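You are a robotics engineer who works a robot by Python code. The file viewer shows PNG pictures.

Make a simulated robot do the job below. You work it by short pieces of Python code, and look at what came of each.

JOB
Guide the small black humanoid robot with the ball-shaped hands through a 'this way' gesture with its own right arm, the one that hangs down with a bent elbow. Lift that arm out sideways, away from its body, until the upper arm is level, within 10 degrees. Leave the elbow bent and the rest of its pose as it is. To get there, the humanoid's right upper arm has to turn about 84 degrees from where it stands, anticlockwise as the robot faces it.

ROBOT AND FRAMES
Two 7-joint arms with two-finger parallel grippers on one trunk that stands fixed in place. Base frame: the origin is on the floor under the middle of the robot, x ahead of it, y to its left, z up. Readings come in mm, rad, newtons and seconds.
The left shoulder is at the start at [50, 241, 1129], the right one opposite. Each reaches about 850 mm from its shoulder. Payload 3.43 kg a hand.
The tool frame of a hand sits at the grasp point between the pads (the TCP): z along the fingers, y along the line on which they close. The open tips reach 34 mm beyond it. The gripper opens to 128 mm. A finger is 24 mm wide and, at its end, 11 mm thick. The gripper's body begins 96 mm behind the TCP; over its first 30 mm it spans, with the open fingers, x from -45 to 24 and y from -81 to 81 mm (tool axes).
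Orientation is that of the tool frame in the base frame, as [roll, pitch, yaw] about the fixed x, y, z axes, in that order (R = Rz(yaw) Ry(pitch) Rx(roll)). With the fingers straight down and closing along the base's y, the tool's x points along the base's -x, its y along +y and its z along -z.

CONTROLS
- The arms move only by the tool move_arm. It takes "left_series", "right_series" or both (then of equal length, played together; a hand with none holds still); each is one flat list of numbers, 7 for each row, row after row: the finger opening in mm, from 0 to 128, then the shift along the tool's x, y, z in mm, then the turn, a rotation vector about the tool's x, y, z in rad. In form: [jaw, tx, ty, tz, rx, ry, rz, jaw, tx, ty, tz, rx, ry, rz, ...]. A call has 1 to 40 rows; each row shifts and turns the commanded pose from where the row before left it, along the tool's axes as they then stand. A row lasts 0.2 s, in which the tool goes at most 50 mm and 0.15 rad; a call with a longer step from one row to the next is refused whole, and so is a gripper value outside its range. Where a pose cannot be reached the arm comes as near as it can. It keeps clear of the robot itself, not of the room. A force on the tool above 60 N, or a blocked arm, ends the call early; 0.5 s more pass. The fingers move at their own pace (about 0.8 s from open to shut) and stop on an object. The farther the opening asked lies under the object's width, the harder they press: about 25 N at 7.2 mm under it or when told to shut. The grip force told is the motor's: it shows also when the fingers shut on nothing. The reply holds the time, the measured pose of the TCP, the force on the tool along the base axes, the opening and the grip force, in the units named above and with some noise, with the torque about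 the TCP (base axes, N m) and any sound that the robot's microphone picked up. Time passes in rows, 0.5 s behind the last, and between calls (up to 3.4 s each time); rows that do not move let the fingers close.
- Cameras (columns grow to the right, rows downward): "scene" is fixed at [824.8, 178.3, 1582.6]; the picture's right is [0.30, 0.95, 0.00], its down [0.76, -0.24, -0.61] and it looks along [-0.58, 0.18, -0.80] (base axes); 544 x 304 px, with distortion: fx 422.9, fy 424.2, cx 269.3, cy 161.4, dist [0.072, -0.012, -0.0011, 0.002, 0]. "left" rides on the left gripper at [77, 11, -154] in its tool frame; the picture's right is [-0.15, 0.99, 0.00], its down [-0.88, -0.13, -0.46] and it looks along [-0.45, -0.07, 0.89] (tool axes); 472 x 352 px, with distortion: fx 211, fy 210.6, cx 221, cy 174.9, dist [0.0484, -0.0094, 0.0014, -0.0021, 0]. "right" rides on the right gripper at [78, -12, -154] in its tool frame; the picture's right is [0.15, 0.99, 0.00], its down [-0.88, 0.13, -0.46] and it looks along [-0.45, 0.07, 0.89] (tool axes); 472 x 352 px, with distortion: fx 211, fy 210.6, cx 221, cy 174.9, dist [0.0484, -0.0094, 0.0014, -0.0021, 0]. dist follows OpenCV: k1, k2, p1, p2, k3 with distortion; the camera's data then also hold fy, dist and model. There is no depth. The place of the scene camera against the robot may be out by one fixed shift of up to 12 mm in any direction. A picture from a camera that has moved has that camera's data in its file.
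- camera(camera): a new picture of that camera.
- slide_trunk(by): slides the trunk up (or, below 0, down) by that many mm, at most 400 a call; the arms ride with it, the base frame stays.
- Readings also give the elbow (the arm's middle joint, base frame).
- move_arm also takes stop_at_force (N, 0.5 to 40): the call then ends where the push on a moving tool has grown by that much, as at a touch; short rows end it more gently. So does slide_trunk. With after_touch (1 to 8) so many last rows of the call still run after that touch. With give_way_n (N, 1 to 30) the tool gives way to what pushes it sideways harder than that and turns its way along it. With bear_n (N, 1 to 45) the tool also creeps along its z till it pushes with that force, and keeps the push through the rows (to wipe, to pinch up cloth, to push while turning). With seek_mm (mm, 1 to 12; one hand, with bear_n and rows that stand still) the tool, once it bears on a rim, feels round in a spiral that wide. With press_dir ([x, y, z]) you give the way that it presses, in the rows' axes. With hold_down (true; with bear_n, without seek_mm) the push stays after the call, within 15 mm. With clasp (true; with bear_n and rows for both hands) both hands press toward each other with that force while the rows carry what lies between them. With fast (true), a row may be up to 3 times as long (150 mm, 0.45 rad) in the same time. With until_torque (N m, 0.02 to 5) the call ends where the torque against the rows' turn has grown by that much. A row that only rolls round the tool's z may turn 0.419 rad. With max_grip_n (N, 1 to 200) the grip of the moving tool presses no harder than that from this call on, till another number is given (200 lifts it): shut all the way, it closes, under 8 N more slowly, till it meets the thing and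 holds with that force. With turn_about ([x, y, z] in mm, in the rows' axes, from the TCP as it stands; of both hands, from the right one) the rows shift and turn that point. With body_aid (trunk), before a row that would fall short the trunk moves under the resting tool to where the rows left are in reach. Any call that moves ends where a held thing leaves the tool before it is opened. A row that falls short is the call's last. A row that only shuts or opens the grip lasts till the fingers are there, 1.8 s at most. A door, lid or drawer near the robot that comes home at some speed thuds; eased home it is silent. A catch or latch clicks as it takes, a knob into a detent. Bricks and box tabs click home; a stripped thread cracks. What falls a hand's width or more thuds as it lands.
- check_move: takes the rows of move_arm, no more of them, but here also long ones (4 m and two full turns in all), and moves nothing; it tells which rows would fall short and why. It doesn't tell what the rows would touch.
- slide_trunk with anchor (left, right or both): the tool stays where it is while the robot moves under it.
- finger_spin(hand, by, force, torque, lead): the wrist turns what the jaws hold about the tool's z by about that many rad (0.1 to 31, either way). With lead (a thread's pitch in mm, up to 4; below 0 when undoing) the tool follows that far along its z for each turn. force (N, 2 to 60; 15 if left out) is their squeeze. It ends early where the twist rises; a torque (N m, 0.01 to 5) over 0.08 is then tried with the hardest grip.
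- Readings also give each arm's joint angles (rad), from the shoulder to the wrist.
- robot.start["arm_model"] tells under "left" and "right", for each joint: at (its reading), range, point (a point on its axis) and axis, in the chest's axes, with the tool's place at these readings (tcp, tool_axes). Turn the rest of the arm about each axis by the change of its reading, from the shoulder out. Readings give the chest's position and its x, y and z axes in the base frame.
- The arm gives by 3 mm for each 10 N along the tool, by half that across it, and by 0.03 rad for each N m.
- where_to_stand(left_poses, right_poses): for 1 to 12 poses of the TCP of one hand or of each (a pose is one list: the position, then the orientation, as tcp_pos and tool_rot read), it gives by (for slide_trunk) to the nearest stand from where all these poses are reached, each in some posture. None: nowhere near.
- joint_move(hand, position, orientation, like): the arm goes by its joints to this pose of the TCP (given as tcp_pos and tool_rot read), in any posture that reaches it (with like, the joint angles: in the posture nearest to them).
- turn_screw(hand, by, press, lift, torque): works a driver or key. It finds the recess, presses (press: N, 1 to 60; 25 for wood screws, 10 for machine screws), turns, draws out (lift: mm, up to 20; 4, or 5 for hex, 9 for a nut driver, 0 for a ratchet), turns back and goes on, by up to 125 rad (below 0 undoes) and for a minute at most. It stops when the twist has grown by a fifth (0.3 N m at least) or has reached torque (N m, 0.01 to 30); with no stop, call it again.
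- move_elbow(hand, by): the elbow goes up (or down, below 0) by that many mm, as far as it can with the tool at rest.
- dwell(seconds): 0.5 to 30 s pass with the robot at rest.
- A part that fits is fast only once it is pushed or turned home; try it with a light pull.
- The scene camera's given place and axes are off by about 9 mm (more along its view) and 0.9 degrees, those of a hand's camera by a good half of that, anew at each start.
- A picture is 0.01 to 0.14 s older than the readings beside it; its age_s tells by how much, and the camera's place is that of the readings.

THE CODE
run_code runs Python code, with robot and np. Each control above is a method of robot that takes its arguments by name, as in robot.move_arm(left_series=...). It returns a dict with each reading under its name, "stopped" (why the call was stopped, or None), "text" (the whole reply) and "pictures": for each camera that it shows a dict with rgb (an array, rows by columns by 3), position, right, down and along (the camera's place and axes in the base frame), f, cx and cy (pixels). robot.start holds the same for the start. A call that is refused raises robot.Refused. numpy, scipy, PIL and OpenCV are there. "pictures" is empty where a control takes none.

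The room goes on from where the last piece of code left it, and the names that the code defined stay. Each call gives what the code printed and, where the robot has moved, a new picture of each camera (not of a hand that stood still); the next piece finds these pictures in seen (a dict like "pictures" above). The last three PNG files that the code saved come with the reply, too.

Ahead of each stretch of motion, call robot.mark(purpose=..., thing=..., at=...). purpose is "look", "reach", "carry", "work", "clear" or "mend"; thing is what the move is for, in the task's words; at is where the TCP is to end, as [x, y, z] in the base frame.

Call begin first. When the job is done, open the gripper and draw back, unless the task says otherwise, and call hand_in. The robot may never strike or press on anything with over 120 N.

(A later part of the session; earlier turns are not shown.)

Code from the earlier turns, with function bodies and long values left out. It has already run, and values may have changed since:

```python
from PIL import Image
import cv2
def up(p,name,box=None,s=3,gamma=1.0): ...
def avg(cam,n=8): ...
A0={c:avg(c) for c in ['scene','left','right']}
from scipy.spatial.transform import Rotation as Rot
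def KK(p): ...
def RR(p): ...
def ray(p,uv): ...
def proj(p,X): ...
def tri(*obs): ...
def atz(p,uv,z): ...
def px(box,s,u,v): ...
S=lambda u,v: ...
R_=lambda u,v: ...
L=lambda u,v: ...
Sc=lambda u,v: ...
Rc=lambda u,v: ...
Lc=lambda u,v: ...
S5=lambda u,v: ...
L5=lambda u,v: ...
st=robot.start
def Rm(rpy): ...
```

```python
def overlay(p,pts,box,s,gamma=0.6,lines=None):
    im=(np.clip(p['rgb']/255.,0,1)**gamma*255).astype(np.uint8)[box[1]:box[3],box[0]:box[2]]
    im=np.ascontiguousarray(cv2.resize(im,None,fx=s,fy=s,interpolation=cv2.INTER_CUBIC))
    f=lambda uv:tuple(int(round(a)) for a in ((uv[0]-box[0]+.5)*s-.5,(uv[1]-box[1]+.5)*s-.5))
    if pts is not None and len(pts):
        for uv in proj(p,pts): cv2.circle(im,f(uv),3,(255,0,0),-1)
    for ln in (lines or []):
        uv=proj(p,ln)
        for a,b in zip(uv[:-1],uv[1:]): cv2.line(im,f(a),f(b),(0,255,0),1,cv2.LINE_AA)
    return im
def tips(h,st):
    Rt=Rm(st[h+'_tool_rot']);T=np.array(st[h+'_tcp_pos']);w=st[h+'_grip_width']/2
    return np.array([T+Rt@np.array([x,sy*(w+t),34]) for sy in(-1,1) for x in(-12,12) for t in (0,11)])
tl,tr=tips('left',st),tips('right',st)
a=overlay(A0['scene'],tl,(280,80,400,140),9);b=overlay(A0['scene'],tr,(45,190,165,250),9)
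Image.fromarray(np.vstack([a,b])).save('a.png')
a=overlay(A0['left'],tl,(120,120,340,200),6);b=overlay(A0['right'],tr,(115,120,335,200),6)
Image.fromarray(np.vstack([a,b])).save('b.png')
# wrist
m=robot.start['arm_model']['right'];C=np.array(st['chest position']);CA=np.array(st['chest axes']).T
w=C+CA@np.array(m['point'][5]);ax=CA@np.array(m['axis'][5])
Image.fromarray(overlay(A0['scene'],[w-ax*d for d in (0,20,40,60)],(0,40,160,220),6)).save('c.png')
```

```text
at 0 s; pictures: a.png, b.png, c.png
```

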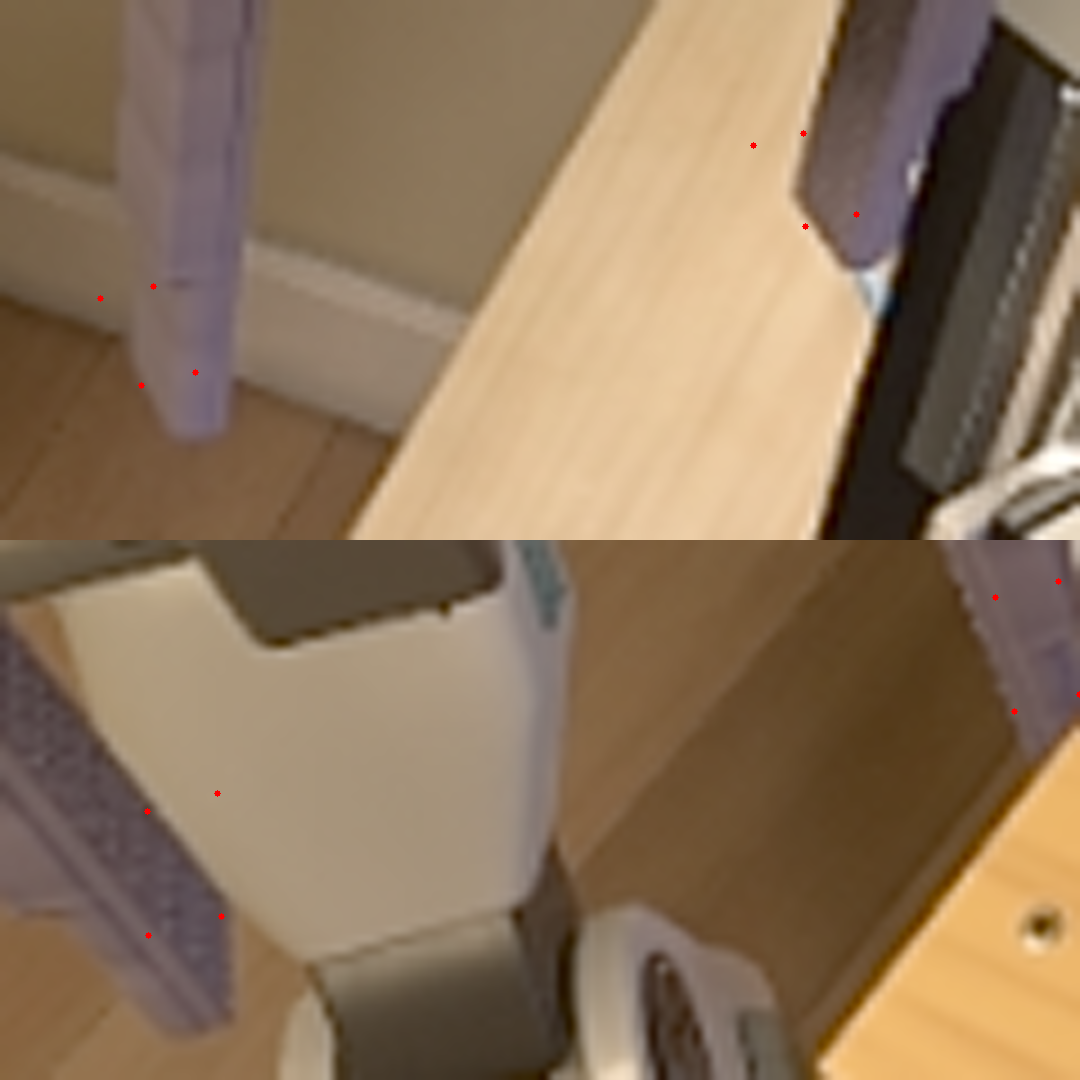

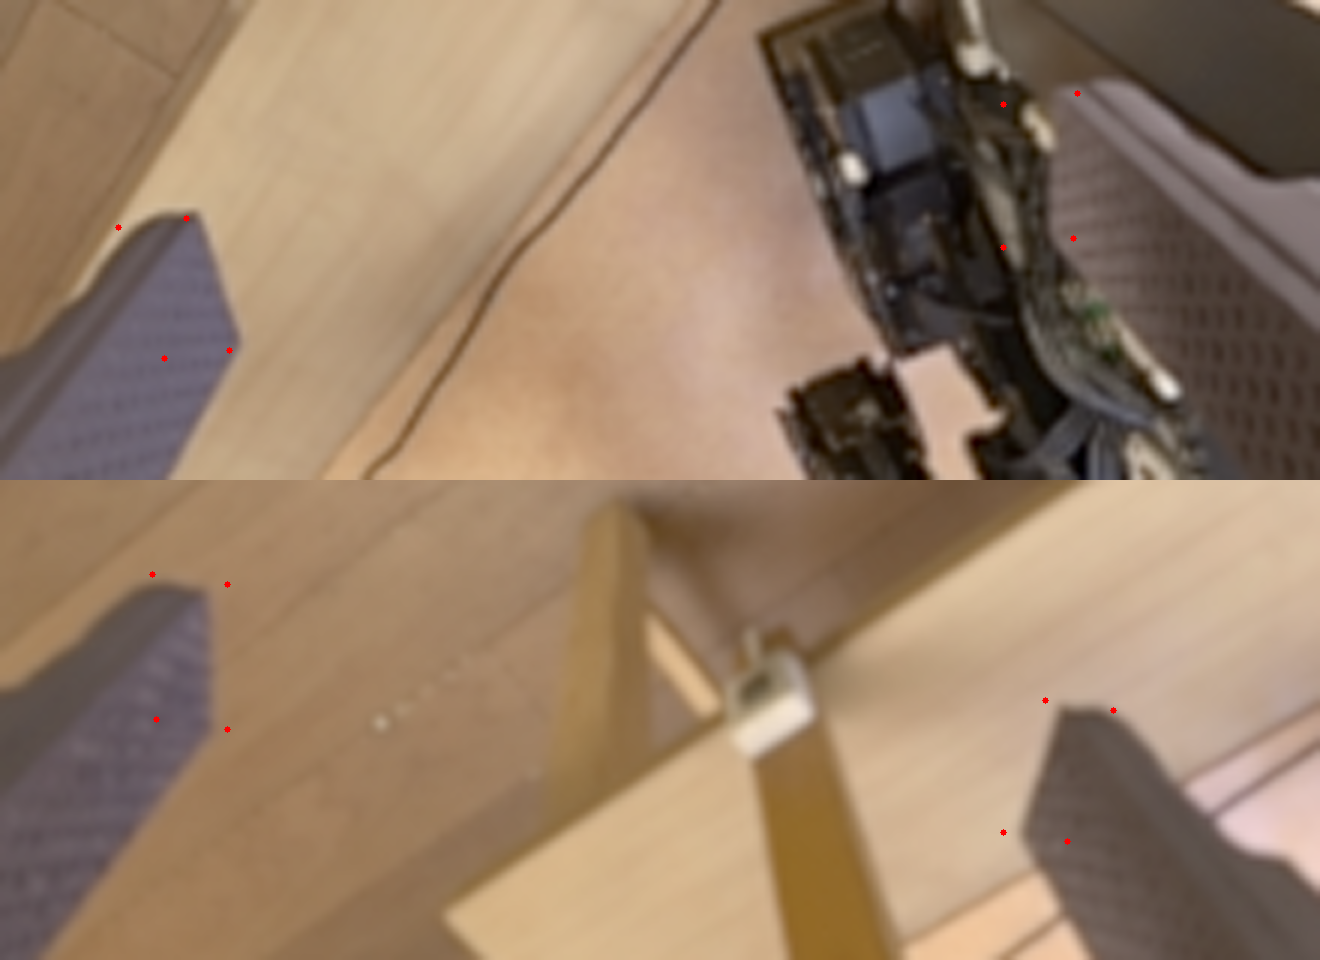

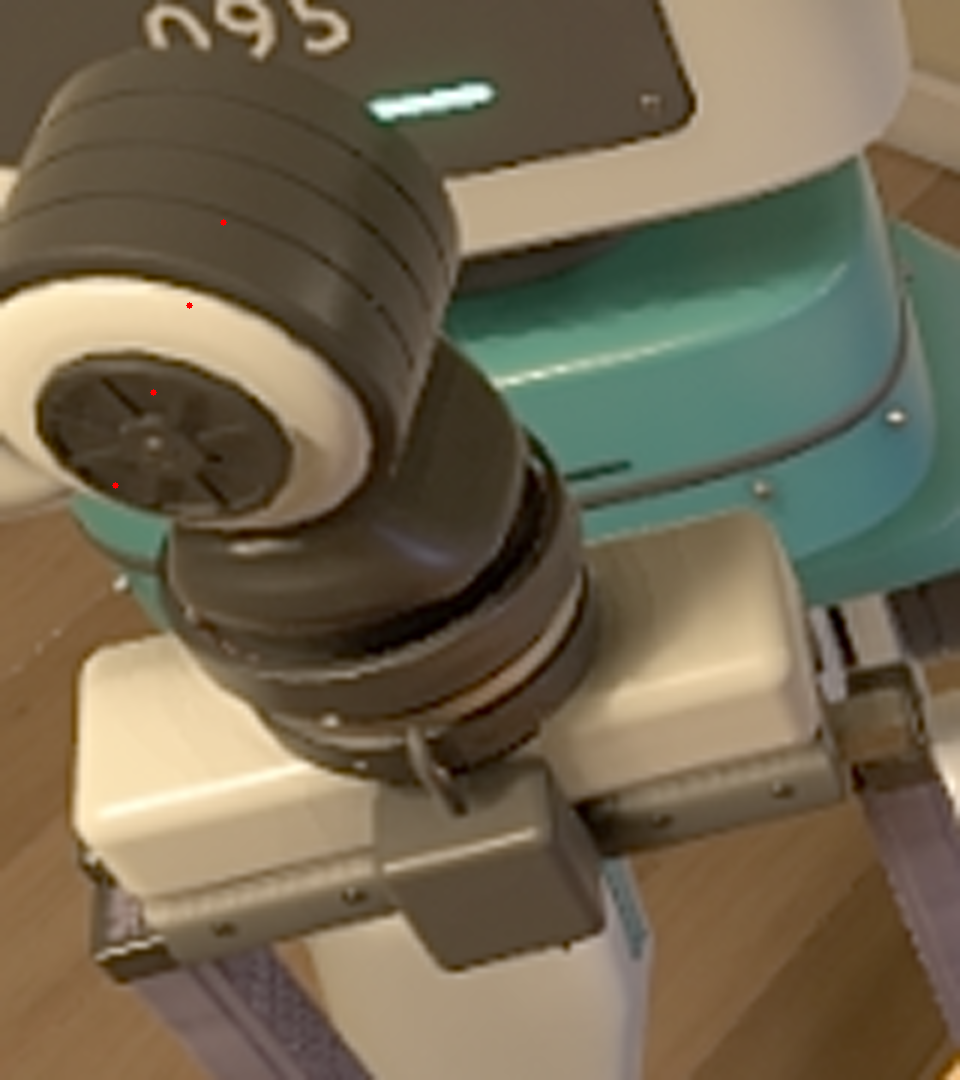

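```python
from scipy.optimize import least_squares
def corr(p,c):
    q=dict(p);R0=RR(p)
    q['position']=np.array(p['position'])+R0.T@c[:3]
    Rn=Rot.from_rotvec(c[3:]).as_matrix().T@R0
    q['right'],q['down'],q['along']=Rn
    return q
def tp(h,st,x,y,z): return np.array(st[h+'_tcp_pos'])+Rm(st[h+'_tool_rot'])@np.array([x,y,z])
known=[('scene',A0['scene'],px((280,80),9,228,432),tp('left',st,-12,-67,34)),
('scene',A0['scene'],px((280,80),9,795,192),tp('left',st,12,67,34)),
('scene',A0['scene'],px((280,80),9,850,270),tp('left',st,-12,67,34)),
('scene',A0['scene'],px((45,190),9,233,1020-540),tp('right',st,-12,-67,34)),
('scene',A0['scene'],px((45,190),9,228,903-540),tp('right',st,12,-67,34)),
('left',A0['left'],px((120,120),6,198,212),tp('left',st,12,-67,34)),
('left',A0['left'],px((120,120),6,241,343),tp('left',st,-12,-67,34)),
('left',A0['left'],px((120,120),6,1052,88),tp('left',st,12,67,34)),
('left',A0['left'],px((120,120),6,1050,232),tp('left',st,-12,67,34)),
('right',A0['right'],px((115,120),6,208,590-480),tp('right',st,12,-67,34)),
('right',A0['right'],px((115,120),6,212,730-480),tp('right',st,-12,-67,34)),
('right',A0['right'],px((115,120),6,1063,707-480),tp('right',st,12,67,34)),
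('right',A0['right'],px((115,120),6,1022,835-480),tp('right',st,-12,67,34))]
def nm(o):
    for k in A0:
        if o[0] is A0[k]: return (k,)+o
    return ('left',)+o
feat={'ball':[S(663,978),R_(265,868)],'elbow':[S(365,720),R_(332,742)],'ankle':[S(260,538),R_(347,480)],
'base':[S(117,317),R_(420,187),L(172,108)],'footr':[S(100,490),R_(265,315),L(97,292)],'footf':[S(385,818),R_(187,570)],
'sro':[S(507,400),L(250,1022)],'sri':[S(622,312),L(412,975)],'sfo':[S(648,565),L(310,1148)],'sfi':[S(765,485),L(445,1100)],
'st1':[S5(407,115),L5(1015,450)],'st2':[S5(463,160),L5(1025,635)],
'loop':[Sc(963,617),Rc(1252,280),Lc(670,300)],'plug':[S5(990,825),L5(1013,395)]}
def bundle(feat,known):
    cams=['scene','left','right'];ks=list(feat)
    x0=np.concatenate([np.zeros(18)]+[tri(*feat[k])[0] for k in ks])
    sig={'scene':[9,9,12,.012,.012,.012],'left':[3,3,4,.007,.007,.007],'right':[3,3,4,.007,.007,.007]}
    def res(x):
        c={k:x[6*i:6*i+6] for i,k in enumerate(cams)};r=[c[k]/sig[k] for k in cams]
        for k,p,uv,X in known: r.append((proj(corr(p,c[k]),X)[0]-uv)/0.8)
        for j,k in enumerate(ks):
            for o in feat[k]:
                n,p,uv=nm(o);r.append((proj(corr(p,c[n]),x[18+3*j:21+3*j])[0]-uv)/(2 if k in('loop',) else 0.7))
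        return np.concatenate(r)
    s=least_squares(res,x0,loss='soft_l1',x_scale=np.concatenate([sig[k] for k in cams]+[np.ones(3*len(ks))*3]))
    return {k:s.x[6*i:6*i+6] for i,k in enumerate(cams)},{k:s.x[18+3*j:21+3*j] for j,k in enumerate(ks)},s
CC,PT,s=bundle(feat,known)
print(CC);print(np.round(s.fun,1))
for k in PT: print(k,PT[k])
sc=corr(A0['scene'],CC['scene']);rc=corr(A0['right'],CC['right']);lc=corr(A0['left'],CC['left'])
zt=PT['footr'][2]-8
print('post base',atz(rc,Rc(725,500)[1],zt+25),atz(rc,Rc(760,490)[1],zt+25))
for z in (900,950,1000,1050): print(z,'post R',atz(rc,Rc(765,760)[1],z),atz(rc,Rc(850,765)[1],z),'post S',atz(sc,Sc(535,905)[1],z),atz(sc,Sc(600,905)[1],z))
for z in (1100,1125,1150,1175):
    print(z,'plank',[atz(sc,Sc(*a)[1],z)[:2] for a in[(503,624),(410,745),(1100,908),(482,698)]])
```

```text
{'scene': array([-4.571, -7.644,  3.554,  0.008, -0.002,  0.011]), 'left': array([-4.775,  0.504,  0.782, -0.005,  0.   ,  0.002]), 'right': array([ 2.603,  0.287, -0.452,  0.004, -0.013,  0.002])}
[-0.5 -0.8  0.3  0.6 -0.2  0.9 -1.6  0.2  0.2 -0.8  0.   0.3  0.9  0.1
 -0.1  0.6 -1.9  0.4 -2.6  1.  -0.2  0.6 -0.4  1.1  0.   0.3  0.1 -0.9
 -0.5 -0.3 -0.4  0.   0.7  0.1  0.6  0.3  0.2 -0.4 -0.2  0.3  0.3 -0.3
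  0.1  0.6 -0.   0.1  0.1 -0.   0.5 -2.8 -1.   0.2  0.  -0.1 -0.1  0.
 -0.2 -0.1 -0.1 -0.1  0.3  0.2  0.   0.6  0.4  0.  -0.3 -0.2  0.1 -0.2
 -0.2  0.  -1.4  0.2  1.3  0.2  0.4 -0.1 -0.4 -0.1 -0.1  0.   0.1  0.
  0.  -0.  -0.  -0.   0.6 -0.5 -0.2 -0.   1.2 -0.9 -0.4 -0.1  0.   1.5
  0.5 -2.3 -0.   1.  -0.1  0.1  0.2  0. ]
ball [591.496 525.989 809.402]
elbow [526.566 486.632 834.692]
ankle [455.096 509.203 769.588]
base [361.91  522.869 719.453]
footr [410.12  495.837 721.362]
footf [510.35  524.336 719.656]
sro [515.947 497.913 936.222]
sri [505.999 529.989 938.094]
sfo [555.143 508.285 933.962]
sfi [546.197 538.595 932.879]
st1 [ 340.104  563.721 1093.947]
st2 [ 367.992  569.675 1096.122]
loop [347.348 447.808 717.933]
plug [500.129 867.761 718.189]
post base [565.55  116.185 738.362] [552.799 142.392 738.362]
900 post R [676.816 151.116 900.   ] [672.326 207.226 900.   ] post S [535.615 104.706 900.   ] [546.695 138.019 900.   ]
950 post R [625.033 133.428 950.   ] [621.277 180.376 950.   ] post S [556.068 109.944 950.   ] [566.339 140.823 950.   ]
1000 post R [ 573.251  115.74  1000.   ] [ 570.227  153.527 1000.   ] post S [ 576.521  115.182 1000.   ] [ 585.982  143.627 1000.   ]
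1050 post R [ 521.468   98.052 1050.   ] [ 519.178  126.677 1050.   ] post S [ 596.974  120.419 1050.   ] [ 605.625  146.431 1050.   ]
1100 plank [array([489.013, 134.208]), array([535.158,  88.198]), array([684.795, 330.206]), array([522.804, 119.747])]
1125 plank [array([505.867, 136.386]), array([549.63,  92.75]), array([691.544, 322.268]), array([537.914, 122.67 ])]
1150 plank [array([522.72 , 138.563]), array([564.102,  97.302]), array([698.294, 314.33 ]), array([553.023, 125.594])]
1175 plank [array([539.574, 140.741]), array([578.575, 101.854]), array([705.043, 306.392]), array([568.133, 128.518])]
at 0 s; pictures: none, as the robot has not moved
```

```python
M=robot.start['arm_model']['left']
Pj=np.array(M['point']);Aj=np.array(M['axis']);Aj/=np.linalg.norm(Aj,axis=1)[:,None];q0=np.array(M['at']);rng=np.array(M['range'])
TA=np.array(M['tool_axes']).T
def fk(q,dz=0):
    Rr=np.eye(3);t=np.zeros(3);pts=[]
    for i in range(7):
        pts.append(Rr@Pj[i]+t)
        Ri=Rot.from_rotvec(Aj[i]*(q[i]-q0[i])).as_matrix()
        t=t+Rr@(Pj[i]-Ri@Pj[i]);Rr=Rr@Ri
    o=C+[0,0,dz]
    return o+CA@(Rr@np.array(M['tcp'])+t),CA@Rr@TA,np.array([o+CA@p for p in pts])
def ik(T,Rt,qs,dz=0,w=0.02):
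    def r(q):
        p,Rq,_=fk(q,dz);return np.concatenate([(p-T)/100,Rot.from_matrix(Rq@Rt.T).as_rotvec(),w*(q-qs)])
    s=least_squares(r,np.clip(qs,rng[:,0]+.031,rng[:,1]-.031),bounds=(rng[:,0]+.03,rng[:,1]-.03))
    return s.x,np.linalg.norm(s.fun[:3])*100,np.linalg.norm(s.fun[3:6])
def frame(yaw,pitch=0):
    f=np.array([np.cos(yaw)*np.cos(pitch),np.sin(yaw)*np.cos(pitch),-np.sin(pitch)]);r=np.array([np.sin(yaw),-np.cos(yaw),0]);return f,r,np.cross(r,f)
f_,r_,u_=frame(np.radians(15.5))
def toolR(tilt,f=None,r=None,u=None):
    f=f_ if f is None else f;r=r_ if r is None else r;u=u_ if u is None else u
    t=np.radians(tilt);z=-r*np.cos(t)-u*np.sin(t);x=u*np.cos(t)-r*np.sin(t);return np.array([x,np.cross(z,x),z]).T
O=np.array([531,519,918.])
def obst(p):
    dpost=np.hypot(np.hypot(p[0]-565,p[1]-130),max(0,p[2]-1170))-23
    e=np.array([.707,.707]);n=np.array([-.707,.707]);v=p[:2]-[520,138]
    a=max(0,-v@e);b=max(0,v@n,-v@n-65);c=max(0,1125-p[2],p[2]-1180)
    return dpost,np.sqrt(a*a+b*b+c*c)
def clear(q,dz):
    T,Rt,P=fk(q,dz)
    sp=[(P[3]+(P[5]-P[3])*a,55) for a in np.linspace(0,1,8)]+[(P[5],62),(P[6],50),(T+Rt@[77,11,-154],35)]+[(T+Rt@[-10,y,-125],45) for y in(-60,0,60)]
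    return np.min([np.array(obst(p))-r for p,r in sp],0)
print(fk(q0)[0],toolR(90))
for dz in (0,-100,-200):
  for t0 in (20,35):
    q=q0.copy();print('dz',dz,'t0',t0)
    for th in (84,63,42,21,0,-1):
        a=np.radians(max(th,0)+6);T=O+55*(-u_*np.cos(a)+r_*np.sin(a));Rt=toolR(t0+max(th,0))
        if th<0:T=T-70*Rt[:,2]
        q,e1,e2=ik(T,Rt,q,dz)
        print(th,np.round(q,2),round(e1,1),round(e2,3),'clr',clear(q,dz).round(),'elb',fk(q,dz)[2][3].round())
```

```text
[ 351.422  447.44  1073.9  ] [[-0.267  0.964 -0.   ]
 [ 0.964  0.267  0.   ]
 [ 0.     0.    -1.   ]]
dz 0 t0 20
84 [-1.09  2.25  0.66  1.    2.37 -1.29 -1.46] 0.1 0.002 clr [281. 174.] elb [ 240.  475. 1210.]
63 [-1.06  2.43  0.51  1.11  2.15 -1.23 -1.22] 0.0 0.0 clr [227. 130.] elb [ 269.  438. 1232.]
42 [-1.12  2.54  0.52  1.19  1.84 -1.28 -0.94] 2.0 0.045 clr [161.  81.] elb [ 292.  411. 1226.]
21 [-1.12  2.54  0.48  1.38  1.53 -1.29 -0.72] 10.5 0.237 clr [132.  93.] elb [ 292.  411. 1225.]
0 [-1.12  2.54  0.42  1.5   1.31 -1.32 -0.6 ] 19.8 0.45 clr [130. 120.] elb [ 292.  412. 1225.]
-1 [-1.12  2.54  0.61  1.55  1.3  -1.44 -0.6 ] 22.4 0.522 clr [81. 70.] elb [ 293.  410. 1227.]
dz 0 t0 35
84 [-1.12  2.25  0.51  0.86  2.79 -1.32 -1.74] 0.2 0.004 clr [313. 202.] elb [ 241.  477. 1201.]
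63 [-1.01  2.41  0.32  1.03  2.58 -1.15 -1.51] 0.0 0.0 clr [272. 174.] elb [ 260.  445. 1236.]
42 [-1.06  2.54  0.34  1.11  2.22 -1.15 -1.2 ] 0.0 0.0 clr [214. 118.] elb [ 285.  414. 1239.]
21 [-1.12  2.54  0.47  1.25  1.76 -1.24 -0.88] 4.2 0.094 clr [160.  94.] elb [ 292.  412. 1225.]
0 [-1.12  2.54  0.43  1.4   1.47 -1.27 -0.68] 12.6 0.283 clr [141. 110.] elb [ 292.  412. 1225.]
-1 [-1.12  2.54  0.64  1.43  1.44 -1.46 -0.68] 13.0 0.305 clr [89. 53.] elb [ 293.  409. 1227.]
dz -100 t0 20
84 [-0.93  2.31  0.67  0.9   2.38 -1.51 -1.45] 0.1 0.002 clr [281. 174.] elb [ 235.  463. 1146.]
63 [-0.9   2.45  0.54  1.03  2.18 -1.45 -1.27] 0.0 0.0 clr [227. 130.] elb [ 254.  431. 1168.]
42 [-1.01  2.54  0.62  1.1   1.83 -1.54 -1.06] 0.0 0.0 clr [158.  72.] elb [ 280.  410. 1154.]
21 [-1.12  2.54  0.73  1.22  1.47 -1.67 -0.89] 3.2 0.076 clr [112.  75.] elb [ 293.  408. 1129.]
0 [-1.12  2.54  0.63  1.39  1.25 -1.69 -0.77] 10.4 0.244 clr [ 98. 118.] elb [ 293.  410. 1127.]
-1 [-1.12  2.54  0.82  1.46  1.22 -1.79 -0.76] 15.2 0.353 clr [49. 69.] elb [ 293.  407. 1130.]
dz -100 t0 35
84 [-1.02  2.24  0.74  0.78  2.57 -1.55 -1.58] 0.1 0.003 clr [313. 202.] elb [ 230.  478. 1121.]
63 [-0.92  2.34  0.6   0.96  2.34 -1.45 -1.41] 0.0 0.0 clr [272. 174.] elb [ 239.  457. 1150.]
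42 [-0.91  2.5   0.47  1.07  2.14 -1.4  -1.23] 0.0 0.0 clr [214. 118.] elb [ 261.  422. 1169.]
21 [-1.05  2.54  0.63  1.12  1.73 -1.56 -1.02] 0.0 0.001 clr [153.  77.] elb [ 286.  409. 1144.]
0 [-1.12  2.54  0.66  1.26  1.41 -1.65 -0.86] 4.3 0.102 clr [117.  96.] elb [ 293.  409. 1128.]
-1 [-1.12  2.54  0.88  1.3   1.35 -1.8  -0.85] 7.5 0.172 clr [68. 39.] elb [ 293.  406. 1131.]
dz -200 t0 20
84 [-0.89  2.46  0.69  0.59  2.43 -1.77 -1.51] 0.2 0.003 clr [281. 174.] elb [ 253.  429. 1072.]
63 [-0.84  2.54  0.61  0.8   2.18 -1.69 -1.37] 0.0 0.0 clr [227. 130.] elb [ 257.  410. 1090.]
42 [-0.96  2.54  0.84  0.95  1.71 -1.8  -1.19] 0.0 0.001 clr [158.  72.] elb [ 273.  407. 1069.]
21 [-1.12  2.54  1.01  1.06  1.29 -1.96 -1.1 ] 0.5 0.011 clr [109.  71.] elb [ 293.  405. 1034.]
0 [-1.12  2.54  0.84  1.25  1.11 -1.97 -1.  ] 4.9 0.107 clr [ 86. 126.] elb [ 293.  407. 1031.]
-1 [-1.08  2.54  0.99  1.38  1.11 -1.98 -0.98] 9.6 0.3 clr [38. 81.] elb [ 288.  405. 1044.]
dz -200 t0 35
84 [-0.98  2.39  0.78  0.45  2.6  -1.83 -1.58] 0.2 0.005 clr [313. 203.] elb [ 255.  443. 1048.]
63 [-0.87  2.46  0.64  0.7   2.37 -1.7  -1.47] 0.0 0.0 clr [272. 174.] elb [ 249.  430. 1076.]
42 [-0.85  2.54  0.59  0.88  2.1  -1.66 -1.33] 0.0 0.0 clr [214. 118.] elb [ 257.  410. 1089.]
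21 [-0.97  2.54  0.79  1.    1.65 -1.78 -1.16] 0.0 0.001 clr [153.  77.] elb [ 275.  407. 1066.]
0 [-1.12  2.54  0.92  1.09  1.25 -1.95 -1.08] 0.4 0.01 clr [113.  93.] elb [ 293.  406. 1032.]
-1 [-1.05  2.54  1.05  1.22  1.24 -1.98 -1.05] 5.7 0.171 clr [65. 42.] elb [ 285.  405. 1051.]
at 0 s; pictures: none, as the robot has not moved
```

```python
import time
rs=np.random.default_rng(0)
def pose(th,t0,rho=55,back=0):
    a=np.radians(th+6);Rt=toolR(t0+th);return O+rho*(-u_*np.cos(a)+r_*np.sin(a))-back*Rt[:,2],Rt
def margin(q): return np.min(np.minimum(q-rng[:,0],rng[:,1]-q))
t_=time.time()
for dz in (0,-100,-200):
  for t0 in (20,35):
    T,Rt=pose(0,t0);sol=[]
    for i in range(25):
        q,e1,e2=ik(T,Rt,rs.uniform(rng[:,0],rng[:,1]),dz,w=0.002)
        if e1<1 and e2<.01: sol.append(q)
    sol.sort(key=lambda q:-margin(q))
    print('dz',dz,'t0',t0,len(sol))
    for q in sol[:5]: print('  ',np.round(q,2),round(margin(q),2),fk(q,dz)[2][3].round(),clear(q,dz).round())
print(time.time()-t_)
```

```text
dz 0 t0 20 13
   [ 0.86 -0.03  0.32  0.83  1.65  1.65  1.52] 0.36 [297. 240. 940.] [ 84. 130.]
   [ 1.53  0.4  -2.36  0.83 -1.96  1.78  2.32] 0.21 [ 341.  350. 1102.] [ 87. 129.]
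   [ 1.   -0.23  0.92  0.83 -2.07 -1.4  -1.57] 0.17 [314. 188. 974.] [ 70. 130.]
   [ 1.05 -0.26  1.07  0.83 -2.21 -1.35 -1.54] 0.14 [319. 180. 986.] [ 67. 130.]
   [ 1.51 -0.21  2.29  0.83  2.83 -1.21 -1.08] 0.03 [ 355.  193. 1096.] [67. 93.]
dz 0 t0 35 16
   [ 1.02 -0.23  0.87  0.99  1.39  1.42  1.33] 0.18 [318. 188. 980.] [89. 92.]
   [ 1.61 -0.25  2.19  0.99  0.06  1.02  1.8 ] 0.15 [ 355.  182. 1129.] [78. 78.]
   [ 1.12 -0.29  1.12  0.99  1.17  1.31  1.37] 0.11 [ 327.  172. 1005.] [81. 92.]
   [ 1.15 -0.3   1.18  0.99  1.11  1.28  1.38] 0.1 [ 329.  169. 1012.] [80. 92.]
   [ 1.47 -0.31  1.87  0.99  0.43  1.06  1.63] 0.09 [ 349.  165. 1093.] [73. 83.]
dz -100 t0 20 19
   [ 0.94 -0.07  0.35  1.03  1.56  1.68  1.25] 0.33 [312. 228. 861.] [ 80. 130.]
   [ 1.   -0.18  0.58  1.03 -1.8  -1.56 -1.88] 0.22 [317. 198. 876.] [ 72. 130.]
   [0.91 0.07 0.09 1.03 1.82 1.83 1.27] 0.18 [307. 266. 854.] [ 87. 130.]
   [ 1.07 -0.27  0.81  1.03  1.13  1.44  1.3 ] 0.13 [323. 174. 896.] [ 65. 130.]
   [ 1.8   0.45 -2.44  1.03 -1.89  1.86  2.27] 0.12 [ 331.  367. 1077.] [ 87. 130.]
dz -100 t0 35 18
   [ 1.12 -0.21  0.74  1.1   1.43  1.56  1.13] 0.19 [332. 190. 909.] [86. 92.]
   [ 1.86 -0.26  2.29  1.1  -0.08  1.07  1.72] 0.14 [ 345.  178. 1103.] [79. 86.]
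   [ 1.81  0.62 -2.17  1.1   1.2  -1.86 -0.94] 0.14 [ 307.  410. 1080.] [113.  92.]
   [ 1.81  0.62 -2.16  1.1  -1.95  1.87  2.2 ] 0.14 [ 307.  410. 1079.] [113.  92.]
   [ 1.79  0.63 -2.13  1.1  -1.97  1.88  2.19] 0.13 [ 306.  412. 1075.] [113.  92.]
dz -200 t0 20 15
   [ 1.09 -0.04  0.28  1.07 -1.59 -1.75 -2.1 ] 0.25 [334. 235. 803.] [ 80. 130.]
   [ 1.18 -0.21  0.62  1.07  1.23  1.56  1.08] 0.19 [339. 189. 826.] [ 67. 130.]
   [ 2.   -0.24  2.44  1.07  2.62 -1.26 -1.28] 0.12 [ 333.  180. 1040.] [ 65. 119.]
   [1.07 0.1  0.04 1.07 1.79 1.9  1.06] 0.11 [330. 273. 798.] [ 87. 130.]
   [ 1.29 -0.32  0.92  1.07  0.96  1.42  1.15] 0.08 [341. 159. 856.] [ 58. 130.]
dz -200 t0 35 17
   [ 1.25 -0.12  0.55  1.07 -1.63 -1.73 -2.17] 0.27 [349. 215. 848.] [92. 92.]
   [ 2.05 -0.24  2.3   1.07 -0.15  1.2   1.61] 0.16 [ 327.  183. 1057.] [85. 92.]
   [ 1.36 -0.25  0.86  1.07 -1.91 -1.57 -2.13] 0.15 [351. 181. 878.] [79. 92.]
   [ 1.38 -0.26  0.89  1.07 -1.93 -1.55 -2.13] 0.14 [351. 178. 882.] [78. 92.]
   [ 2.1  -0.19  2.45  1.07 -0.31  1.22  1.69] 0.12 [ 323.  198. 1071.] [91. 92.]
10.213646650314331
at 0 s; pictures: none, as the robot has not moved
```

```python
def ikm(T,Rt,qs,dz=0):
    mid=rng.mean(1);half=(rng[:,1]-rng[:,0])/2
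    def r(q):
        p,Rq,_=fk(q,dz);m=np.minimum(q-rng[:,0],rng[:,1]-q)
        return np.concatenate([(p-T)/100,Rot.from_matrix(Rq@Rt.T).as_rotvec(),0.003*(q-qs),0.03*np.maximum(0,0.5-m)**2*3])
    s=least_squares(r,np.clip(qs,rng[:,0]+.031,rng[:,1]-.031),bounds=(rng[:,0]+.03,rng[:,1]-.03))
    return s.x,np.linalg.norm(s.fun[:3])*100,np.linalg.norm(s.fun[3:6])
for dz in (0,):
  for t0 in (10,20,28):
    q=np.array([1.6,.5,-2.3,.9,1.2,-1.8,-.85]);print('dz',dz,'t0',t0)
    for th in (-1,0,21,42,63,84,85):
        T,Rt=pose(min(84,max(th,0)),t0,55,70 if th<0 else (100 if th>84 else 20))
        q,e1,e2=ikm(T,Rt,q,dz)
        print(th,np.round(q,2),round(e1,1),round(e2,3),'m',round(margin(q),2),'clr',clear(q,dz).round(),'elb',fk(q,dz)[2][3].round())
def rows_between(T0,R0,T1,R1,n,jaw):
    out=[];rv=Rot.from_matrix(R0.T@R1).as_rotvec()
    Tp,Rp=T0,R0
    for i in range(1,n+1):
        a=i/n;T=T0+(T1-T0)*a;Rn=R0@Rot.from_rotvec(rv*a).as_matrix()
        out+=[jaw]+list(Rp.T@(T-Tp))+list(Rot.from_matrix(Rp.T@Rn).as_rotvec());Tp,Rp=T,Rn
    return [float(v) for v in out]
T0=np.array(st['left_tcp_pos']);R0=Rm(st['left_tool_rot'])
T1,R1=pose(0,20,55,75)
print(T1)
print(robot.check_move(left_series=rows_between(T0,R0,T1,R1,20,100))['text'])
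```

```text
dz 0 t0 10
-1 [ 1.37  0.14 -2.31  0.49  1.06 -1.92 -0.93] 0.1 0.0 m 0.09 clr [ 20. 119.] elb [ 350.  273. 1054.]
0 [ 1.39  0.28 -2.3   0.62  1.03 -1.88 -0.88] 0.0 0.0 m 0.13 clr [ 60. 143.] elb [ 345.  314. 1062.]
21 [ 1.63  0.44 -2.27  0.94  1.26 -1.78 -0.82] 0.0 0.0 m 0.23 clr [72. 71.] elb [ 338.  361. 1133.]
42 [ 1.78  0.62 -2.18  1.09  1.44 -1.65 -0.88] 0.0 0.0 m 0.35 clr [114.  36.] elb [ 309.  409. 1173.]
63 [ 1.87  0.8  -2.08  1.12  1.63 -1.56 -1.03] 0.0 0.0 m 0.45 clr [182.  90.] elb [ 272.  452. 1187.]
84 [ 1.86  0.95 -1.94  1.05  1.85 -1.52 -1.24] 0.0 0.0 m 0.49 clr [261. 149.] elb [ 240.  483. 1178.]
85 [ 2.09  0.87 -2.13  0.94  1.99 -1.62 -1.3 ] 0.0 0.0 m 0.38 clr [267. 144.] elb [ 241.  468. 1225.]
dz 0 t0 20
-1 [ 1.54  0.27 -2.33  0.76  1.22 -1.88 -0.84] 0.0 0.0 m 0.13 clr [30. 83.] elb [ 353.  310. 1106.]
0 [ 1.52  0.38 -2.29  0.82  1.14 -1.83 -0.83] 0.0 0.0 m 0.18 clr [ 70. 117.] elb [ 343.  343. 1100.]
21 [ 1.7   0.54 -2.22  1.03  1.33 -1.71 -0.84] 0.0 0.0 m 0.3 clr [95. 52.] elb [ 323.  389. 1152.]
42 [ 1.82  0.72 -2.12  1.12  1.51 -1.59 -0.94] 0.0 0.0 m 0.42 clr [149.  61.] elb [ 290.  434. 1178.]
63 [ 1.84  0.88 -1.99  1.1   1.71 -1.52 -1.12] 0.0 0.0 m 0.48 clr [225. 128.] elb [ 255.  471. 1178.]
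84 [ 1.8   1.   -1.85  0.98  1.96 -1.51 -1.35] 0.0 0.0 m 0.49 clr [286. 171.] elb [ 230.  493. 1164.]
85 [ 2.06  0.93 -2.12  0.84  2.12 -1.62 -1.44] 0.0 0.0 m 0.38 clr [306. 178.] elb [ 232.  480. 1213.]
dz 0 t0 28
-1 [ 1.64  0.35 -2.3   0.89  1.3  -1.83 -0.82] 0.0 0.0 m 0.18 clr [44. 58.] elb [ 346.  336. 1136.]
0 [ 1.6   0.46 -2.27  0.92  1.21 -1.78 -0.82] 0.0 0.0 m 0.23 clr [83. 92.] elb [ 336.  365. 1123.]
21 [ 1.74  0.62 -2.18  1.08  1.38 -1.65 -0.88] 0.0 0.0 m 0.35 clr [119.  51.] elb [ 310.  410. 1162.]
42 [ 1.82  0.79 -2.07  1.13  1.57 -1.55 -1.01] 0.0 0.0 m 0.46 clr [180.  88.] elb [ 275.  452. 1176.]
63 [ 1.82  0.94 -1.93  1.07  1.79 -1.5  -1.21] 0.0 0.0 m 0.51 clr [257. 153.] elb [ 243.  482. 1170.]
84 [ 1.74  1.03 -1.79  0.9   2.07 -1.52 -1.45] 0.0 0.0 m 0.49 clr [306. 189.] elb [ 226.  498. 1154.]
85 [ 2.01  0.95 -2.12  0.72  2.26 -1.64 -1.56] 0.0 0.0 m 0.36 clr [336. 204.] elb [ 231.  484. 1202.]
[551.371 445.546 888.953]
left hand would fall short: row 13, 14, 15, 16, 17, 18, 19, 20 (row 13: joint 1, 2 at its end (1 is at the shoulder); short by 5.0 mm and 0.017 rad; another posture of the arm reaches the last pose; with body_aid the robot looks for a place from which the rows are in reach)
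at 0 s; pictures: scene
```

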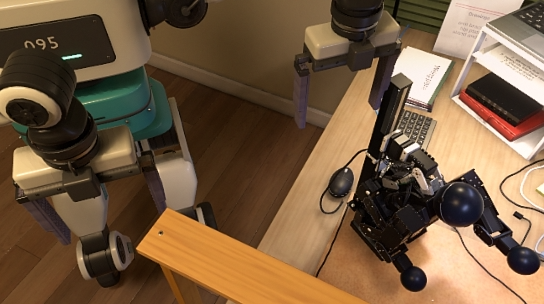

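```python
def toolAE(az,el):
    az,el=np.radians([az,el]);z=np.array([np.cos(az)*np.cos(el),np.sin(az)*np.cos(el),-np.sin(el)]);x=np.array([np.cos(az)*np.sin(el),np.sin(az)*np.sin(el),np.cos(el)]);return np.array([x,np.cross(z,x),z]).T
def handpts(T,Rt,w=128):
    P=[[x,s*(w/2+t),z] for s in(-1,1) for x in(-12,12) for t in (0,15) for z in(34,0,-40,-96)]+[[x,y,z] for x in(-45,24) for y in(-90,0,90) for z in(-96,-140)]+[[100,11,-154],[77,35,-154],[77,-15,-154]]
    return T+np.array(P)@Rt.T
def stand_clear(P):
    d=np.hypot(P[:,0]-358,P[:,1]-555);return np.min(np.hypot(np.maximum(d-22,0),np.maximum(P[:,2]-1097,0)))
qs=np.array(st['left_joint angles'])
for T1,az,el in [([440,420,985],60,42),([460,420,985],70,45),([470,425,980],75,45),([440,415,975],55,35)]:
    T1=np.array(T1,float);R1=toolAE(az,el)
    q1,e1,e2=ikm(T1,R1,np.array([1.3,.9,-1.7,1.7,1.4,-1.6,-.5]))
    print(T1,az,el,q1.round(2),round(e1,1),round(margin(q1),2))
    for a in np.linspace(0,1,9):
        q=qs+(q1-qs)*a;T,Rt,P=fk(q)
        print('   ',T.round(),Rt[:,2].round(2),'wrist',P[5].round(),'elb',P[3].round(),'stand',round(stand_clear(handpts(T,Rt))),clear(q,0).round())
```

```text
[440. 420. 985.] 60 42 [ 2.21  1.08 -2.25  2.23  1.02 -1.76 -1.04] 0.0 0.25
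    [ 352.  447. 1074.] [ 0. -0. -1.] wrist [ 351.  447. 1310.] elb [  62.  518. 1271.] stand 7 [261. 244.]
    [ 329.  483. 1033.] [-0.01  0.   -1.  ] wrist [ 330.  483. 1269.] elb [  36.  535. 1232.] stand 0 [305. 288.]
    [320. 491. 987.] [-0.02 -0.   -1.  ] wrist [ 325.  491. 1223.] elb [  31.  547. 1189.] stand 0 [323. 307.]
    [326. 477. 947.] [-0.03  0.01 -1.  ] wrist [ 334.  474. 1183.] elb [  45.  552. 1152.] stand 0 [318. 307.]
    [345. 453. 921.] [-0.02  0.07 -1.  ] wrist [ 350.  435. 1156.] elb [  74.  552. 1128.] stand 27 [288. 268.]
    [370. 428. 911.] [ 0.03  0.18 -0.98] wrist [ 363.  385. 1143.] elb [ 111.  547. 1123.] stand 43 [240. 223.]
    [396. 411. 919.] [ 0.12  0.33 -0.94] wrist [ 368.  334. 1140.] elb [ 147.  538. 1137.] stand 79 [197. 184.]
    [421. 408. 943.] [ 0.24  0.49 -0.84] wrist [ 363.  292. 1141.] elb [ 174.  524. 1169.] stand 78 [158. 152.]
    [440. 420. 985.] [ 0.37  0.64 -0.67] wrist [ 352.  268. 1143.] elb [ 186.  508. 1214.] stand 51 [145. 139.]
[460. 420. 985.] 70 45 [ 2.2   0.94 -2.26  2.04  1.19 -1.74 -0.95] 0.0 0.26
    [ 352.  447. 1074.] [ 0. -0. -1.] wrist [ 351.  447. 1310.] elb [  62.  518. 1271.] stand 7 [261. 244.]
    [ 332.  481. 1032.] [-0.   -0.04 -1.  ] wrist [ 332.  491. 1267.] elb [  38.  537. 1227.] stand 0 [305. 288.]
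    [327. 484. 983.] [-0.02 -0.08 -1.  ] wrist [ 332.  503. 1218.] elb [  37.  548. 1180.] stand 0 [319. 302.]
    [337. 464. 940.] [-0.05 -0.09 -0.99] wrist [ 349.  486. 1175.] elb [  57.  553. 1142.] stand 0 [307. 295.]
    [358. 434. 912.] [-0.06 -0.04 -1.  ] wrist [ 373.  444. 1148.] elb [  93.  550. 1119.] stand 20 [280. 258.]
    [384. 406. 902.] [-0.05  0.07 -1.  ] wrist [ 395.  389. 1137.] elb [ 136.  541. 1118.] stand 46 [225. 204.]
    [411. 391. 909.] [ 0.02  0.25 -0.97] wrist [ 407.  333. 1138.] elb [ 177.  526. 1139.] stand 91 [172. 156.]
    [438. 395. 936.] [ 0.13  0.46 -0.88] wrist [ 408.  288. 1144.] elb [ 205.  507. 1179.] stand 102 [137. 123.]
    [460. 420. 985.] [ 0.24  0.66 -0.71] wrist [ 403.  263. 1152.] elb [ 216.  484. 1233.] stand 65 [125. 109.]
[470. 425. 980.] 75 45 [ 2.16  0.89 -2.26  1.94  1.22 -1.75 -0.9 ] 0.0 0.26
    [ 352.  447. 1074.] [ 0. -0. -1.] wrist [ 351.  447. 1310.] elb [  62.  518. 1271.] stand 7 [261. 244.]
    [ 333.  482. 1030.] [-0.   -0.05 -1.  ] wrist [ 334.  494. 1266.] elb [  39.  537. 1225.] stand 0 [306. 288.]
    [329. 484. 979.] [-0.03 -0.1  -0.99] wrist [ 336.  509. 1214.] elb [  40.  549. 1177.] stand 0 [319. 301.]
    [340. 464. 934.] [-0.06 -0.12 -0.99] wrist [ 355.  492. 1168.] elb [  62.  553. 1138.] stand 0 [304. 293.]
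    [362. 432. 905.] [-0.09 -0.07 -0.99] wrist [ 383.  450. 1139.] elb [ 100.  549. 1115.] stand 17 [275. 255.]
    [388. 403. 893.] [-0.09  0.05 -1.  ] wrist [ 409.  393. 1127.] elb [ 146.  538. 1114.] stand 46 [221. 197.]
    [416. 389. 899.] [-0.03  0.23 -0.97] wrist [ 424.  335. 1128.] elb [ 188.  521. 1136.] stand 94 [164. 145.]
    [445. 396. 926.] [ 0.07  0.46 -0.89] wrist [ 429.  288. 1136.] elb [ 218.  499. 1178.] stand 107 [124. 109.]
    [470. 425. 980.] [ 0.18  0.68 -0.71] wrist [ 427.  264. 1147.] elb [ 229.  473. 1234.] stand 68 [107.  93.]
[440. 415. 975.] 55 35 [ 2.13  1.08 -2.27  2.32  0.82 -1.79 -1.  ] 0.0 0.19
    [ 352.  447. 1074.] [ 0. -0. -1.] wrist [ 351.  447. 1310.] elb [  62.  518. 1271.] stand 7 [261. 244.]
    [ 326.  487. 1029.] [-0.02  0.03 -1.  ] wrist [ 331.  480. 1265.] elb [  37.  535. 1232.] stand 0 [306. 289.]
    [315. 497. 979.] [-0.05  0.05 -1.  ] wrist [ 326.  485. 1215.] elb [  32.  547. 1189.] stand 0 [324. 309.]
    [319. 486. 936.] [-0.06  0.09 -0.99] wrist [ 333.  464. 1171.] elb [  46.  552. 1152.] stand 0 [321. 301.]
    [337. 464. 908.] [-0.03  0.17 -0.98] wrist [ 345.  423. 1141.] elb [  74.  552. 1127.] stand 16 [281. 263.]
    [363. 440. 898.] [ 0.04  0.29 -0.96] wrist [ 354.  371. 1124.] elb [ 110.  547. 1119.] stand 52 [235. 220.]
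    [391. 421. 906.] [ 0.16  0.43 -0.89] wrist [ 354.  320. 1116.] elb [ 147.  538. 1131.] stand 88 [197. 184.]
    [419. 412. 932.] [ 0.31  0.56 -0.76] wrist [ 344.  279. 1113.] elb [ 177.  524. 1159.] stand 67 [159. 164.]
    [440. 415. 975.] [ 0.47  0.67 -0.57] wrist [ 329.  257. 1110.] elb [ 193.  508. 1202.] stand 54 [145. 150.]
at 0 s; pictures: none, as the robot has not moved
```

```python
print('stand corners',PT['st1'],PT['st2'],atz(sc,S5(350,150)[1],1095),atz(sc,S5(405,195)[1],1095))
def show(qa,qb,n=9,w=128):
    for a in np.linspace(0,1,n):
        q=qa+(qb-qa)*a;T,Rt,P=fk(q)
        print('   ',T.round(),Rt[:,2].round(2),'wrist',P[5].round(),'elb',P[3].round(),'stand',round(stand_clear(handpts(T,Rt,w))),clear(q,0).round())
def jpath(qa,qb,n=13): return [fk(qa+(qb-qa)*a) for a in np.linspace(0,1,n)]
T1=np.array([440,410,985.]);R1=toolAE(60,42)
def cost(qm):
    pa=jpath(qs,qm,9);T,Rt,P=pa[-1]
    r=[(T-T1)/25,Rot.from_matrix(Rt@R1.T).as_rotvec()*6]
    r.append([max(0,min(7+14*i,40)-(np.min(np.hypot(*(handpts(p[0],p[1])[:,:2]-[358,555]).T))-22))/2 for i,p in enumerate(pa)])
    r.append([max(0,qm[1]-1.3)*30]);r.append(np.maximum(0,.25-np.minimum(qm-rng[:,0],rng[:,1]-qm))*30)
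    return np.concatenate(r)
for g in ([1.3,1.2,-1.4,2.1,1.2,-1.7,-.7],[.6,1.2,-.5,2.1,1.6,-1.7,-.3],[2.2,1.0,-2.2,2.2,1.,-1.7,-1.]):
    s=least_squares(cost,g);print(s.x.round(2),round(s.cost,2));show(qs,s.x)
```

```text
stand corners [ 340.104  563.721 1093.947] [ 367.992  569.675 1096.122] [ 351.222  535.516 1095.   ] [ 376.891  542.245 1095.   ]
[ 1.9   0.83 -1.77  2.5   1.65 -1.87 -0.27] 139.5
    [ 352.  447. 1074.] [ 0. -0. -1.] wrist [ 351.  447. 1310.] elb [  62.  518. 1271.] stand 7 [261. 244.]
    [ 324.  449. 1031.] [-0.04 -0.09 -1.  ] wrist [ 332.  469. 1265.] elb [  43.  538. 1224.] stand 7 [287. 271.]
    [310. 423. 989.] [-0.08 -0.16 -0.98] wrist [ 329.  461. 1221.] elb [  45.  549. 1176.] stand 23 [287. 272.]
    [306. 379. 958.] [-0.13 -0.2  -0.97] wrist [ 336.  427. 1187.] elb [  68.  553. 1135.] stand 39 [271. 257.]
    [304. 330. 940.] [-0.17 -0.18 -0.97] wrist [ 343.  373. 1168.] elb [ 106.  547. 1108.] stand 97 [244. 229.]
    [300. 286. 932.] [-0.17 -0.1  -0.98] wrist [ 341.  309. 1163.] elb [ 153.  535. 1101.] stand 153 [198. 185.]
    [294. 257. 931.] [-0.13  0.05 -0.99] wrist [ 326.  246. 1164.] elb [ 200.  515. 1115.] stand 190 [163. 160.]
    [290. 249. 934.] [-0.03  0.23 -0.97] wrist [ 297.  194. 1164.] elb [ 239.  488. 1149.] stand 228 [157. 150.]
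    [291. 261. 946.] [ 0.12  0.43 -0.89] wrist [ 263.  160. 1157.] elb [ 264.  457. 1198.] stand 254 [172. 163.]
[ 0.77  1.38  0.05  2.41  1.93 -1.84 -0.13] 90.12
    [ 352.  447. 1074.] [ 0. -0. -1.] wrist [ 351.  447. 1310.] elb [  62.  518. 1271.] stand 7 [261. 244.]
    [ 342.  432. 1069.] [ 0.03 -0.04 -1.  ] wrist [ 335.  442. 1305.] elb [  53.  529. 1248.] stand 24 [266. 251.]
    [ 334.  415. 1065.] [ 0.06 -0.08 -1.  ] wrist [ 319.  433. 1300.] elb [  48.  538. 1225.] stand 38 [271. 256.]
    [ 327.  397. 1063.] [ 0.1  -0.11 -0.99] wrist [ 305.  422. 1296.] elb [  47.  545. 1200.] stand 56 [276. 260.]
    [ 322.  377. 1061.] [ 0.14 -0.13 -0.98] wrist [ 290.  409. 1293.] elb [  51.  549. 1176.] stand 76 [282. 264.]
    [ 318.  357. 1061.] [ 0.18 -0.16 -0.97] wrist [ 275.  394. 1291.] elb [  59.  552. 1154.] stand 93 [288. 270.]
    [ 314.  336. 1063.] [ 0.23 -0.18 -0.96] wrist [ 260.  377. 1289.] elb [  71.  552. 1133.] stand 117 [281. 265.]
    [ 311.  315. 1066.] [ 0.29 -0.19 -0.94] wrist [ 243.  360. 1287.] elb [  87.  551. 1115.] stand 144 [266. 251.]
    [ 307.  294. 1069.] [ 0.35 -0.21 -0.92] wrist [ 225.  343. 1285.] elb [ 106.  547. 1100.] stand 175 [255. 239.]
[ 1.92  0.42 -2.48  1.63  0.11 -1.6  -0.53] 297.28
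    [ 352.  447. 1074.] [ 0. -0. -1.] wrist [ 351.  447. 1310.] elb [  62.  518. 1271.] stand 7 [261. 244.]
    [ 343.  513. 1002.] [-0.01  0.01 -1.  ] wrist [ 344.  510. 1238.] elb [  47.  543. 1208.] stand 0 [316. 293.]
    [348. 533. 918.] [-0.05  0.05 -1.  ] wrist [ 360.  522. 1154.] elb [  61.  552. 1145.] stand 16 [326. 311.]
    [375. 518. 848.] [-0.08  0.14 -0.99] wrist [ 394.  485. 1081.] elb [ 100.  547. 1096.] stand 12 [295. 275.]
    [424. 486. 808.] [-0.03  0.31 -0.95] wrist [ 431.  413. 1033.] elb [ 156.  528. 1068.] stand 33 [228. 211.]
    [490. 449. 809.] [ 0.14  0.52 -0.84] wrist [ 458.  327. 1009.] elb [ 218.  498. 1069.] stand 101 [139. 150.]
    [566. 410. 855.] [ 0.41  0.67 -0.61] wrist [ 469.  251. 1000.] elb [ 273.  457. 1097.] stand 168 [ 70. 109.]
    [637. 364. 945.] [ 0.69  0.68 -0.24] wrist [ 473.  203. 1000.] elb [ 311.  410. 1147.] stand 224 [33. 83.]
    [ 682.  304. 1065.] [0.85 0.48 0.21] wrist [ 481.  191. 1015.] elb [ 326.  358. 1211.] stand 263 [ 4. 26.]
at 0 s; pictures: none, as the robot has not moved
```

```python
T1=np.array([455,415,970.]);R1=toolAE(65,40)
qW,_,_=ikm(T1,R1,np.array([2.2,1.08,-2.25,2.23,1.02,-1.76,-1.04]))
def sclr(p): return np.min(np.hypot(*(handpts(p[0],p[1])[:,:2]-[359,552]).T))-21
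def cost2(x):
    qa,qb=x[:7],x[7:]
    pa=jpath(qs,qa,6)+jpath(qa,qb,7)[1:];T,Rt,P=pa[-1]
    r=[(T-T1)/3,Rot.from_matrix(Rt@R1.T).as_rotvec()*50]
    r.append([max(0,min(7+14*i,45)-sclr(p))/2 for i,p in enumerate(pa)])
    for a,b in zip(pa[:-1],pa[1:]):
        r.append((b[0]-a[0])/15);r.append((b[2][5]-a[2][5])/25);r.append(Rot.from_matrix(b[1]@a[1].T).as_rotvec()*5)
    for q in(qa,qb): r.append(np.maximum(0,.22-np.minimum(q-rng[:,0],rng[:,1]-q))*30)
    r.append([max(0,qa[1]-1.42)*30])
    return np.concatenate(r)
for g in ([.9,1.4,-.6,2.2,1.7,-1.7,-.3],[1.5,1.3,-1.3,2.2,1.4,-1.7,-.6]):
    s=least_squares(cost2,np.concatenate([g,qW]),max_nfev=60);print(s.x.round(2),round(s.cost,2));show(qs,s.x[:7],6);show(s.x[:7],s.x[7:],6)
    if g[0]==.9: xA=s.x
```

```text
[ 0.16  1.44  0.4   2.31  1.64 -1.8   0.53  1.92  1.07 -1.98  2.16  0.93
 -1.86 -1.01] 42.34
    [ 352.  447. 1074.] [ 0. -0. -1.] wrist [ 351.  447. 1310.] elb [  62.  518. 1271.] stand 7 [261. 244.]
    [ 347.  433. 1057.] [ 0.03 -0.   -1.  ] wrist [ 340.  433. 1292.] elb [  61.  533. 1239.] stand 22 [257. 241.]
    [ 345.  419. 1043.] [ 0.08 -0.   -1.  ] wrist [ 326.  419. 1278.] elb [  62.  543. 1205.] stand 36 [253. 239.]
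    [ 345.  404. 1034.] [ 0.15 -0.   -0.99] wrist [ 309.  404. 1267.] elb [  64.  550. 1171.] stand 50 [251. 236.]
    [ 347.  388. 1029.] [ 0.24 -0.01 -0.97] wrist [ 290.  390. 1258.] elb [  68.  553. 1136.] stand 65 [250. 234.]
    [ 349.  373. 1027.] [ 0.34 -0.02 -0.94] wrist [ 268.  377. 1249.] elb [  73.  551. 1101.] stand 80 [251. 233.]
    [ 349.  373. 1027.] [ 0.34 -0.02 -0.94] wrist [ 268.  377. 1249.] elb [  73.  551. 1101.] stand 80 [251. 233.]
    [370. 370. 992.] [ 0.3   0.02 -0.95] wrist [ 299.  366. 1217.] elb [  99.  546. 1083.] stand 75 [242. 225.]
    [392. 359. 964.] [ 0.27  0.1  -0.96] wrist [ 328.  336. 1190.] elb [ 133.  538. 1080.] stand 112 [222. 204.]
    [415. 355. 947.] [ 0.28  0.24 -0.93] wrist [ 350.  298. 1167.] elb [ 169.  528. 1096.] stand 119 [170. 154.]
    [437. 372. 947.] [ 0.31  0.44 -0.84] wrist [ 364.  267. 1145.] elb [ 197.  517. 1129.] stand 124 [133. 126.]
    [454. 417. 970.] [ 0.35  0.67 -0.66] wrist [ 373.  259. 1126.] elb [ 208.  506. 1177.] stand 62 [131. 129.]
[ 0.16  1.44  0.4   2.31  1.64 -1.8   0.53  1.92  1.07 -1.98  2.16  0.93
 -1.86 -1.01] 42.34
    [ 352.  447. 1074.] [ 0. -0. -1.] wrist [ 351.  447. 1310.] elb [  62.  518. 1271.] stand 7 [261. 244.]
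    [ 347.  433. 1057.] [ 0.03 -0.   -1.  ] wrist [ 340.  433. 1292.] elb [  61.  533. 1239.] stand 22 [257. 241.]
    [ 345.  419. 1043.] [ 0.08 -0.   -1.  ] wrist [ 326.  419. 1278.] elb [  62.  543. 1205.] stand 36 [253. 239.]
    [ 345.  404. 1034.] [ 0.15 -0.   -0.99] wrist [ 309.  404. 1267.] elb [  64.  550. 1171.] stand 50 [251. 236.]
    [ 347.  388. 1029.] [ 0.24 -0.01 -0.97] wrist [ 290.  390. 1258.] elb [  68.  553. 1136.] stand 65 [250. 234.]
    [ 349.  373. 1027.] [ 0.34 -0.02 -0.94] wrist [ 268.  377. 1249.] elb [  73.  551. 1101.] stand 80 [251. 233.]
    [ 349.  373. 1027.] [ 0.34 -0.02 -0.94] wrist [ 268.  377. 1249.] elb [  73.  551. 1101.] stand 80 [251. 233.]
    [370. 370. 992.] [ 0.3   0.02 -0.95] wrist [ 299.  366. 1217.] elb [  99.  546. 1083.] stand 75 [242. 225.]
    [392. 359. 964.] [ 0.27  0.1  -0.96] wrist [ 328.  336. 1190.] elb [ 133.  538. 1080.] stand 112 [222. 204.]
    [415. 355. 947.] [ 0.28  0.24 -0.93] wrist [ 350.  298. 1167.] elb [ 169.  528. 1096.] stand 119 [170. 154.]
    [437. 372. 947.] [ 0.31  0.44 -0.84] wrist [ 364.  267. 1145.] elb [ 197.  517. 1129.] stand 124 [133. 126.]
    [454. 417. 970.] [ 0.35  0.67 -0.66] wrist [ 373.  259. 1126.] elb [ 208.  506. 1177.] stand 62 [131. 129.]
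at 0 s; pictures: none, as the robot has not moved
```

```python
qa=xA[:7];Ta,Ra,_=fk(qa)
def rpy(Rt): return [float(v) for v in Rot.from_matrix(Rt).as_euler('xyz')]
fl=lambda a:[float(v) for v in a]
robot.mark(purpose='reach',thing="the humanoid's right upper arm",at=fl(Ta))
r=robot.joint_move(hand='left',position=fl(Ta),orientation=rpy(Ra),like=fl(qa))
print(r['text']);st1=r
A1={c:avg(c,6) for c in ['scene','left']}
up(A1['left'],'a.png',None,3,0.6)
```

```text
t: 1.8
left_tcp_pos: [348.2, 373.1, 1026.4]
left_tool_rot: [3.089, 0.349, 2.949]
left_ft_force: [0.2, 0.0, -0.1]
left_torque: [0.01, 0.04, -0.02]
left_grip_width: 128.2
left_grasp_force: 0.0
left_joint angles: [0.251, 1.435, 0.344, 2.3, 1.641, -1.829, 0.527]
left_elbow: [76.3, 547.9, 1095.5]
right_tcp_pos: [437.8, 51.1, 1052.7]
right_tool_rot: [-3.141, 0.001, 3.141]
right_ft_force: [0.6, -0.1, 0.1]
right_torque: [-0.02, 0.0, 0.0]
right_grip_width: 127.9
right_grasp_force: 0.0
right_joint angles: [1.888, 0.016, -1.447, 1.279, -1.299, 1.777, -1.829]
right_elbow: [346.0, -224.3, 1219.7]
trunk travel left (down, up): [-300.0, 101.0]
chest position: [-0.1, -0.6, 1122.5]
chest axes: [[1.0, 0.0, 0.0], [0.0, 1.0, 0.0], [0.0, 0.0, 1.0]]
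at 2 s; pictures: scene, left, a.png
```

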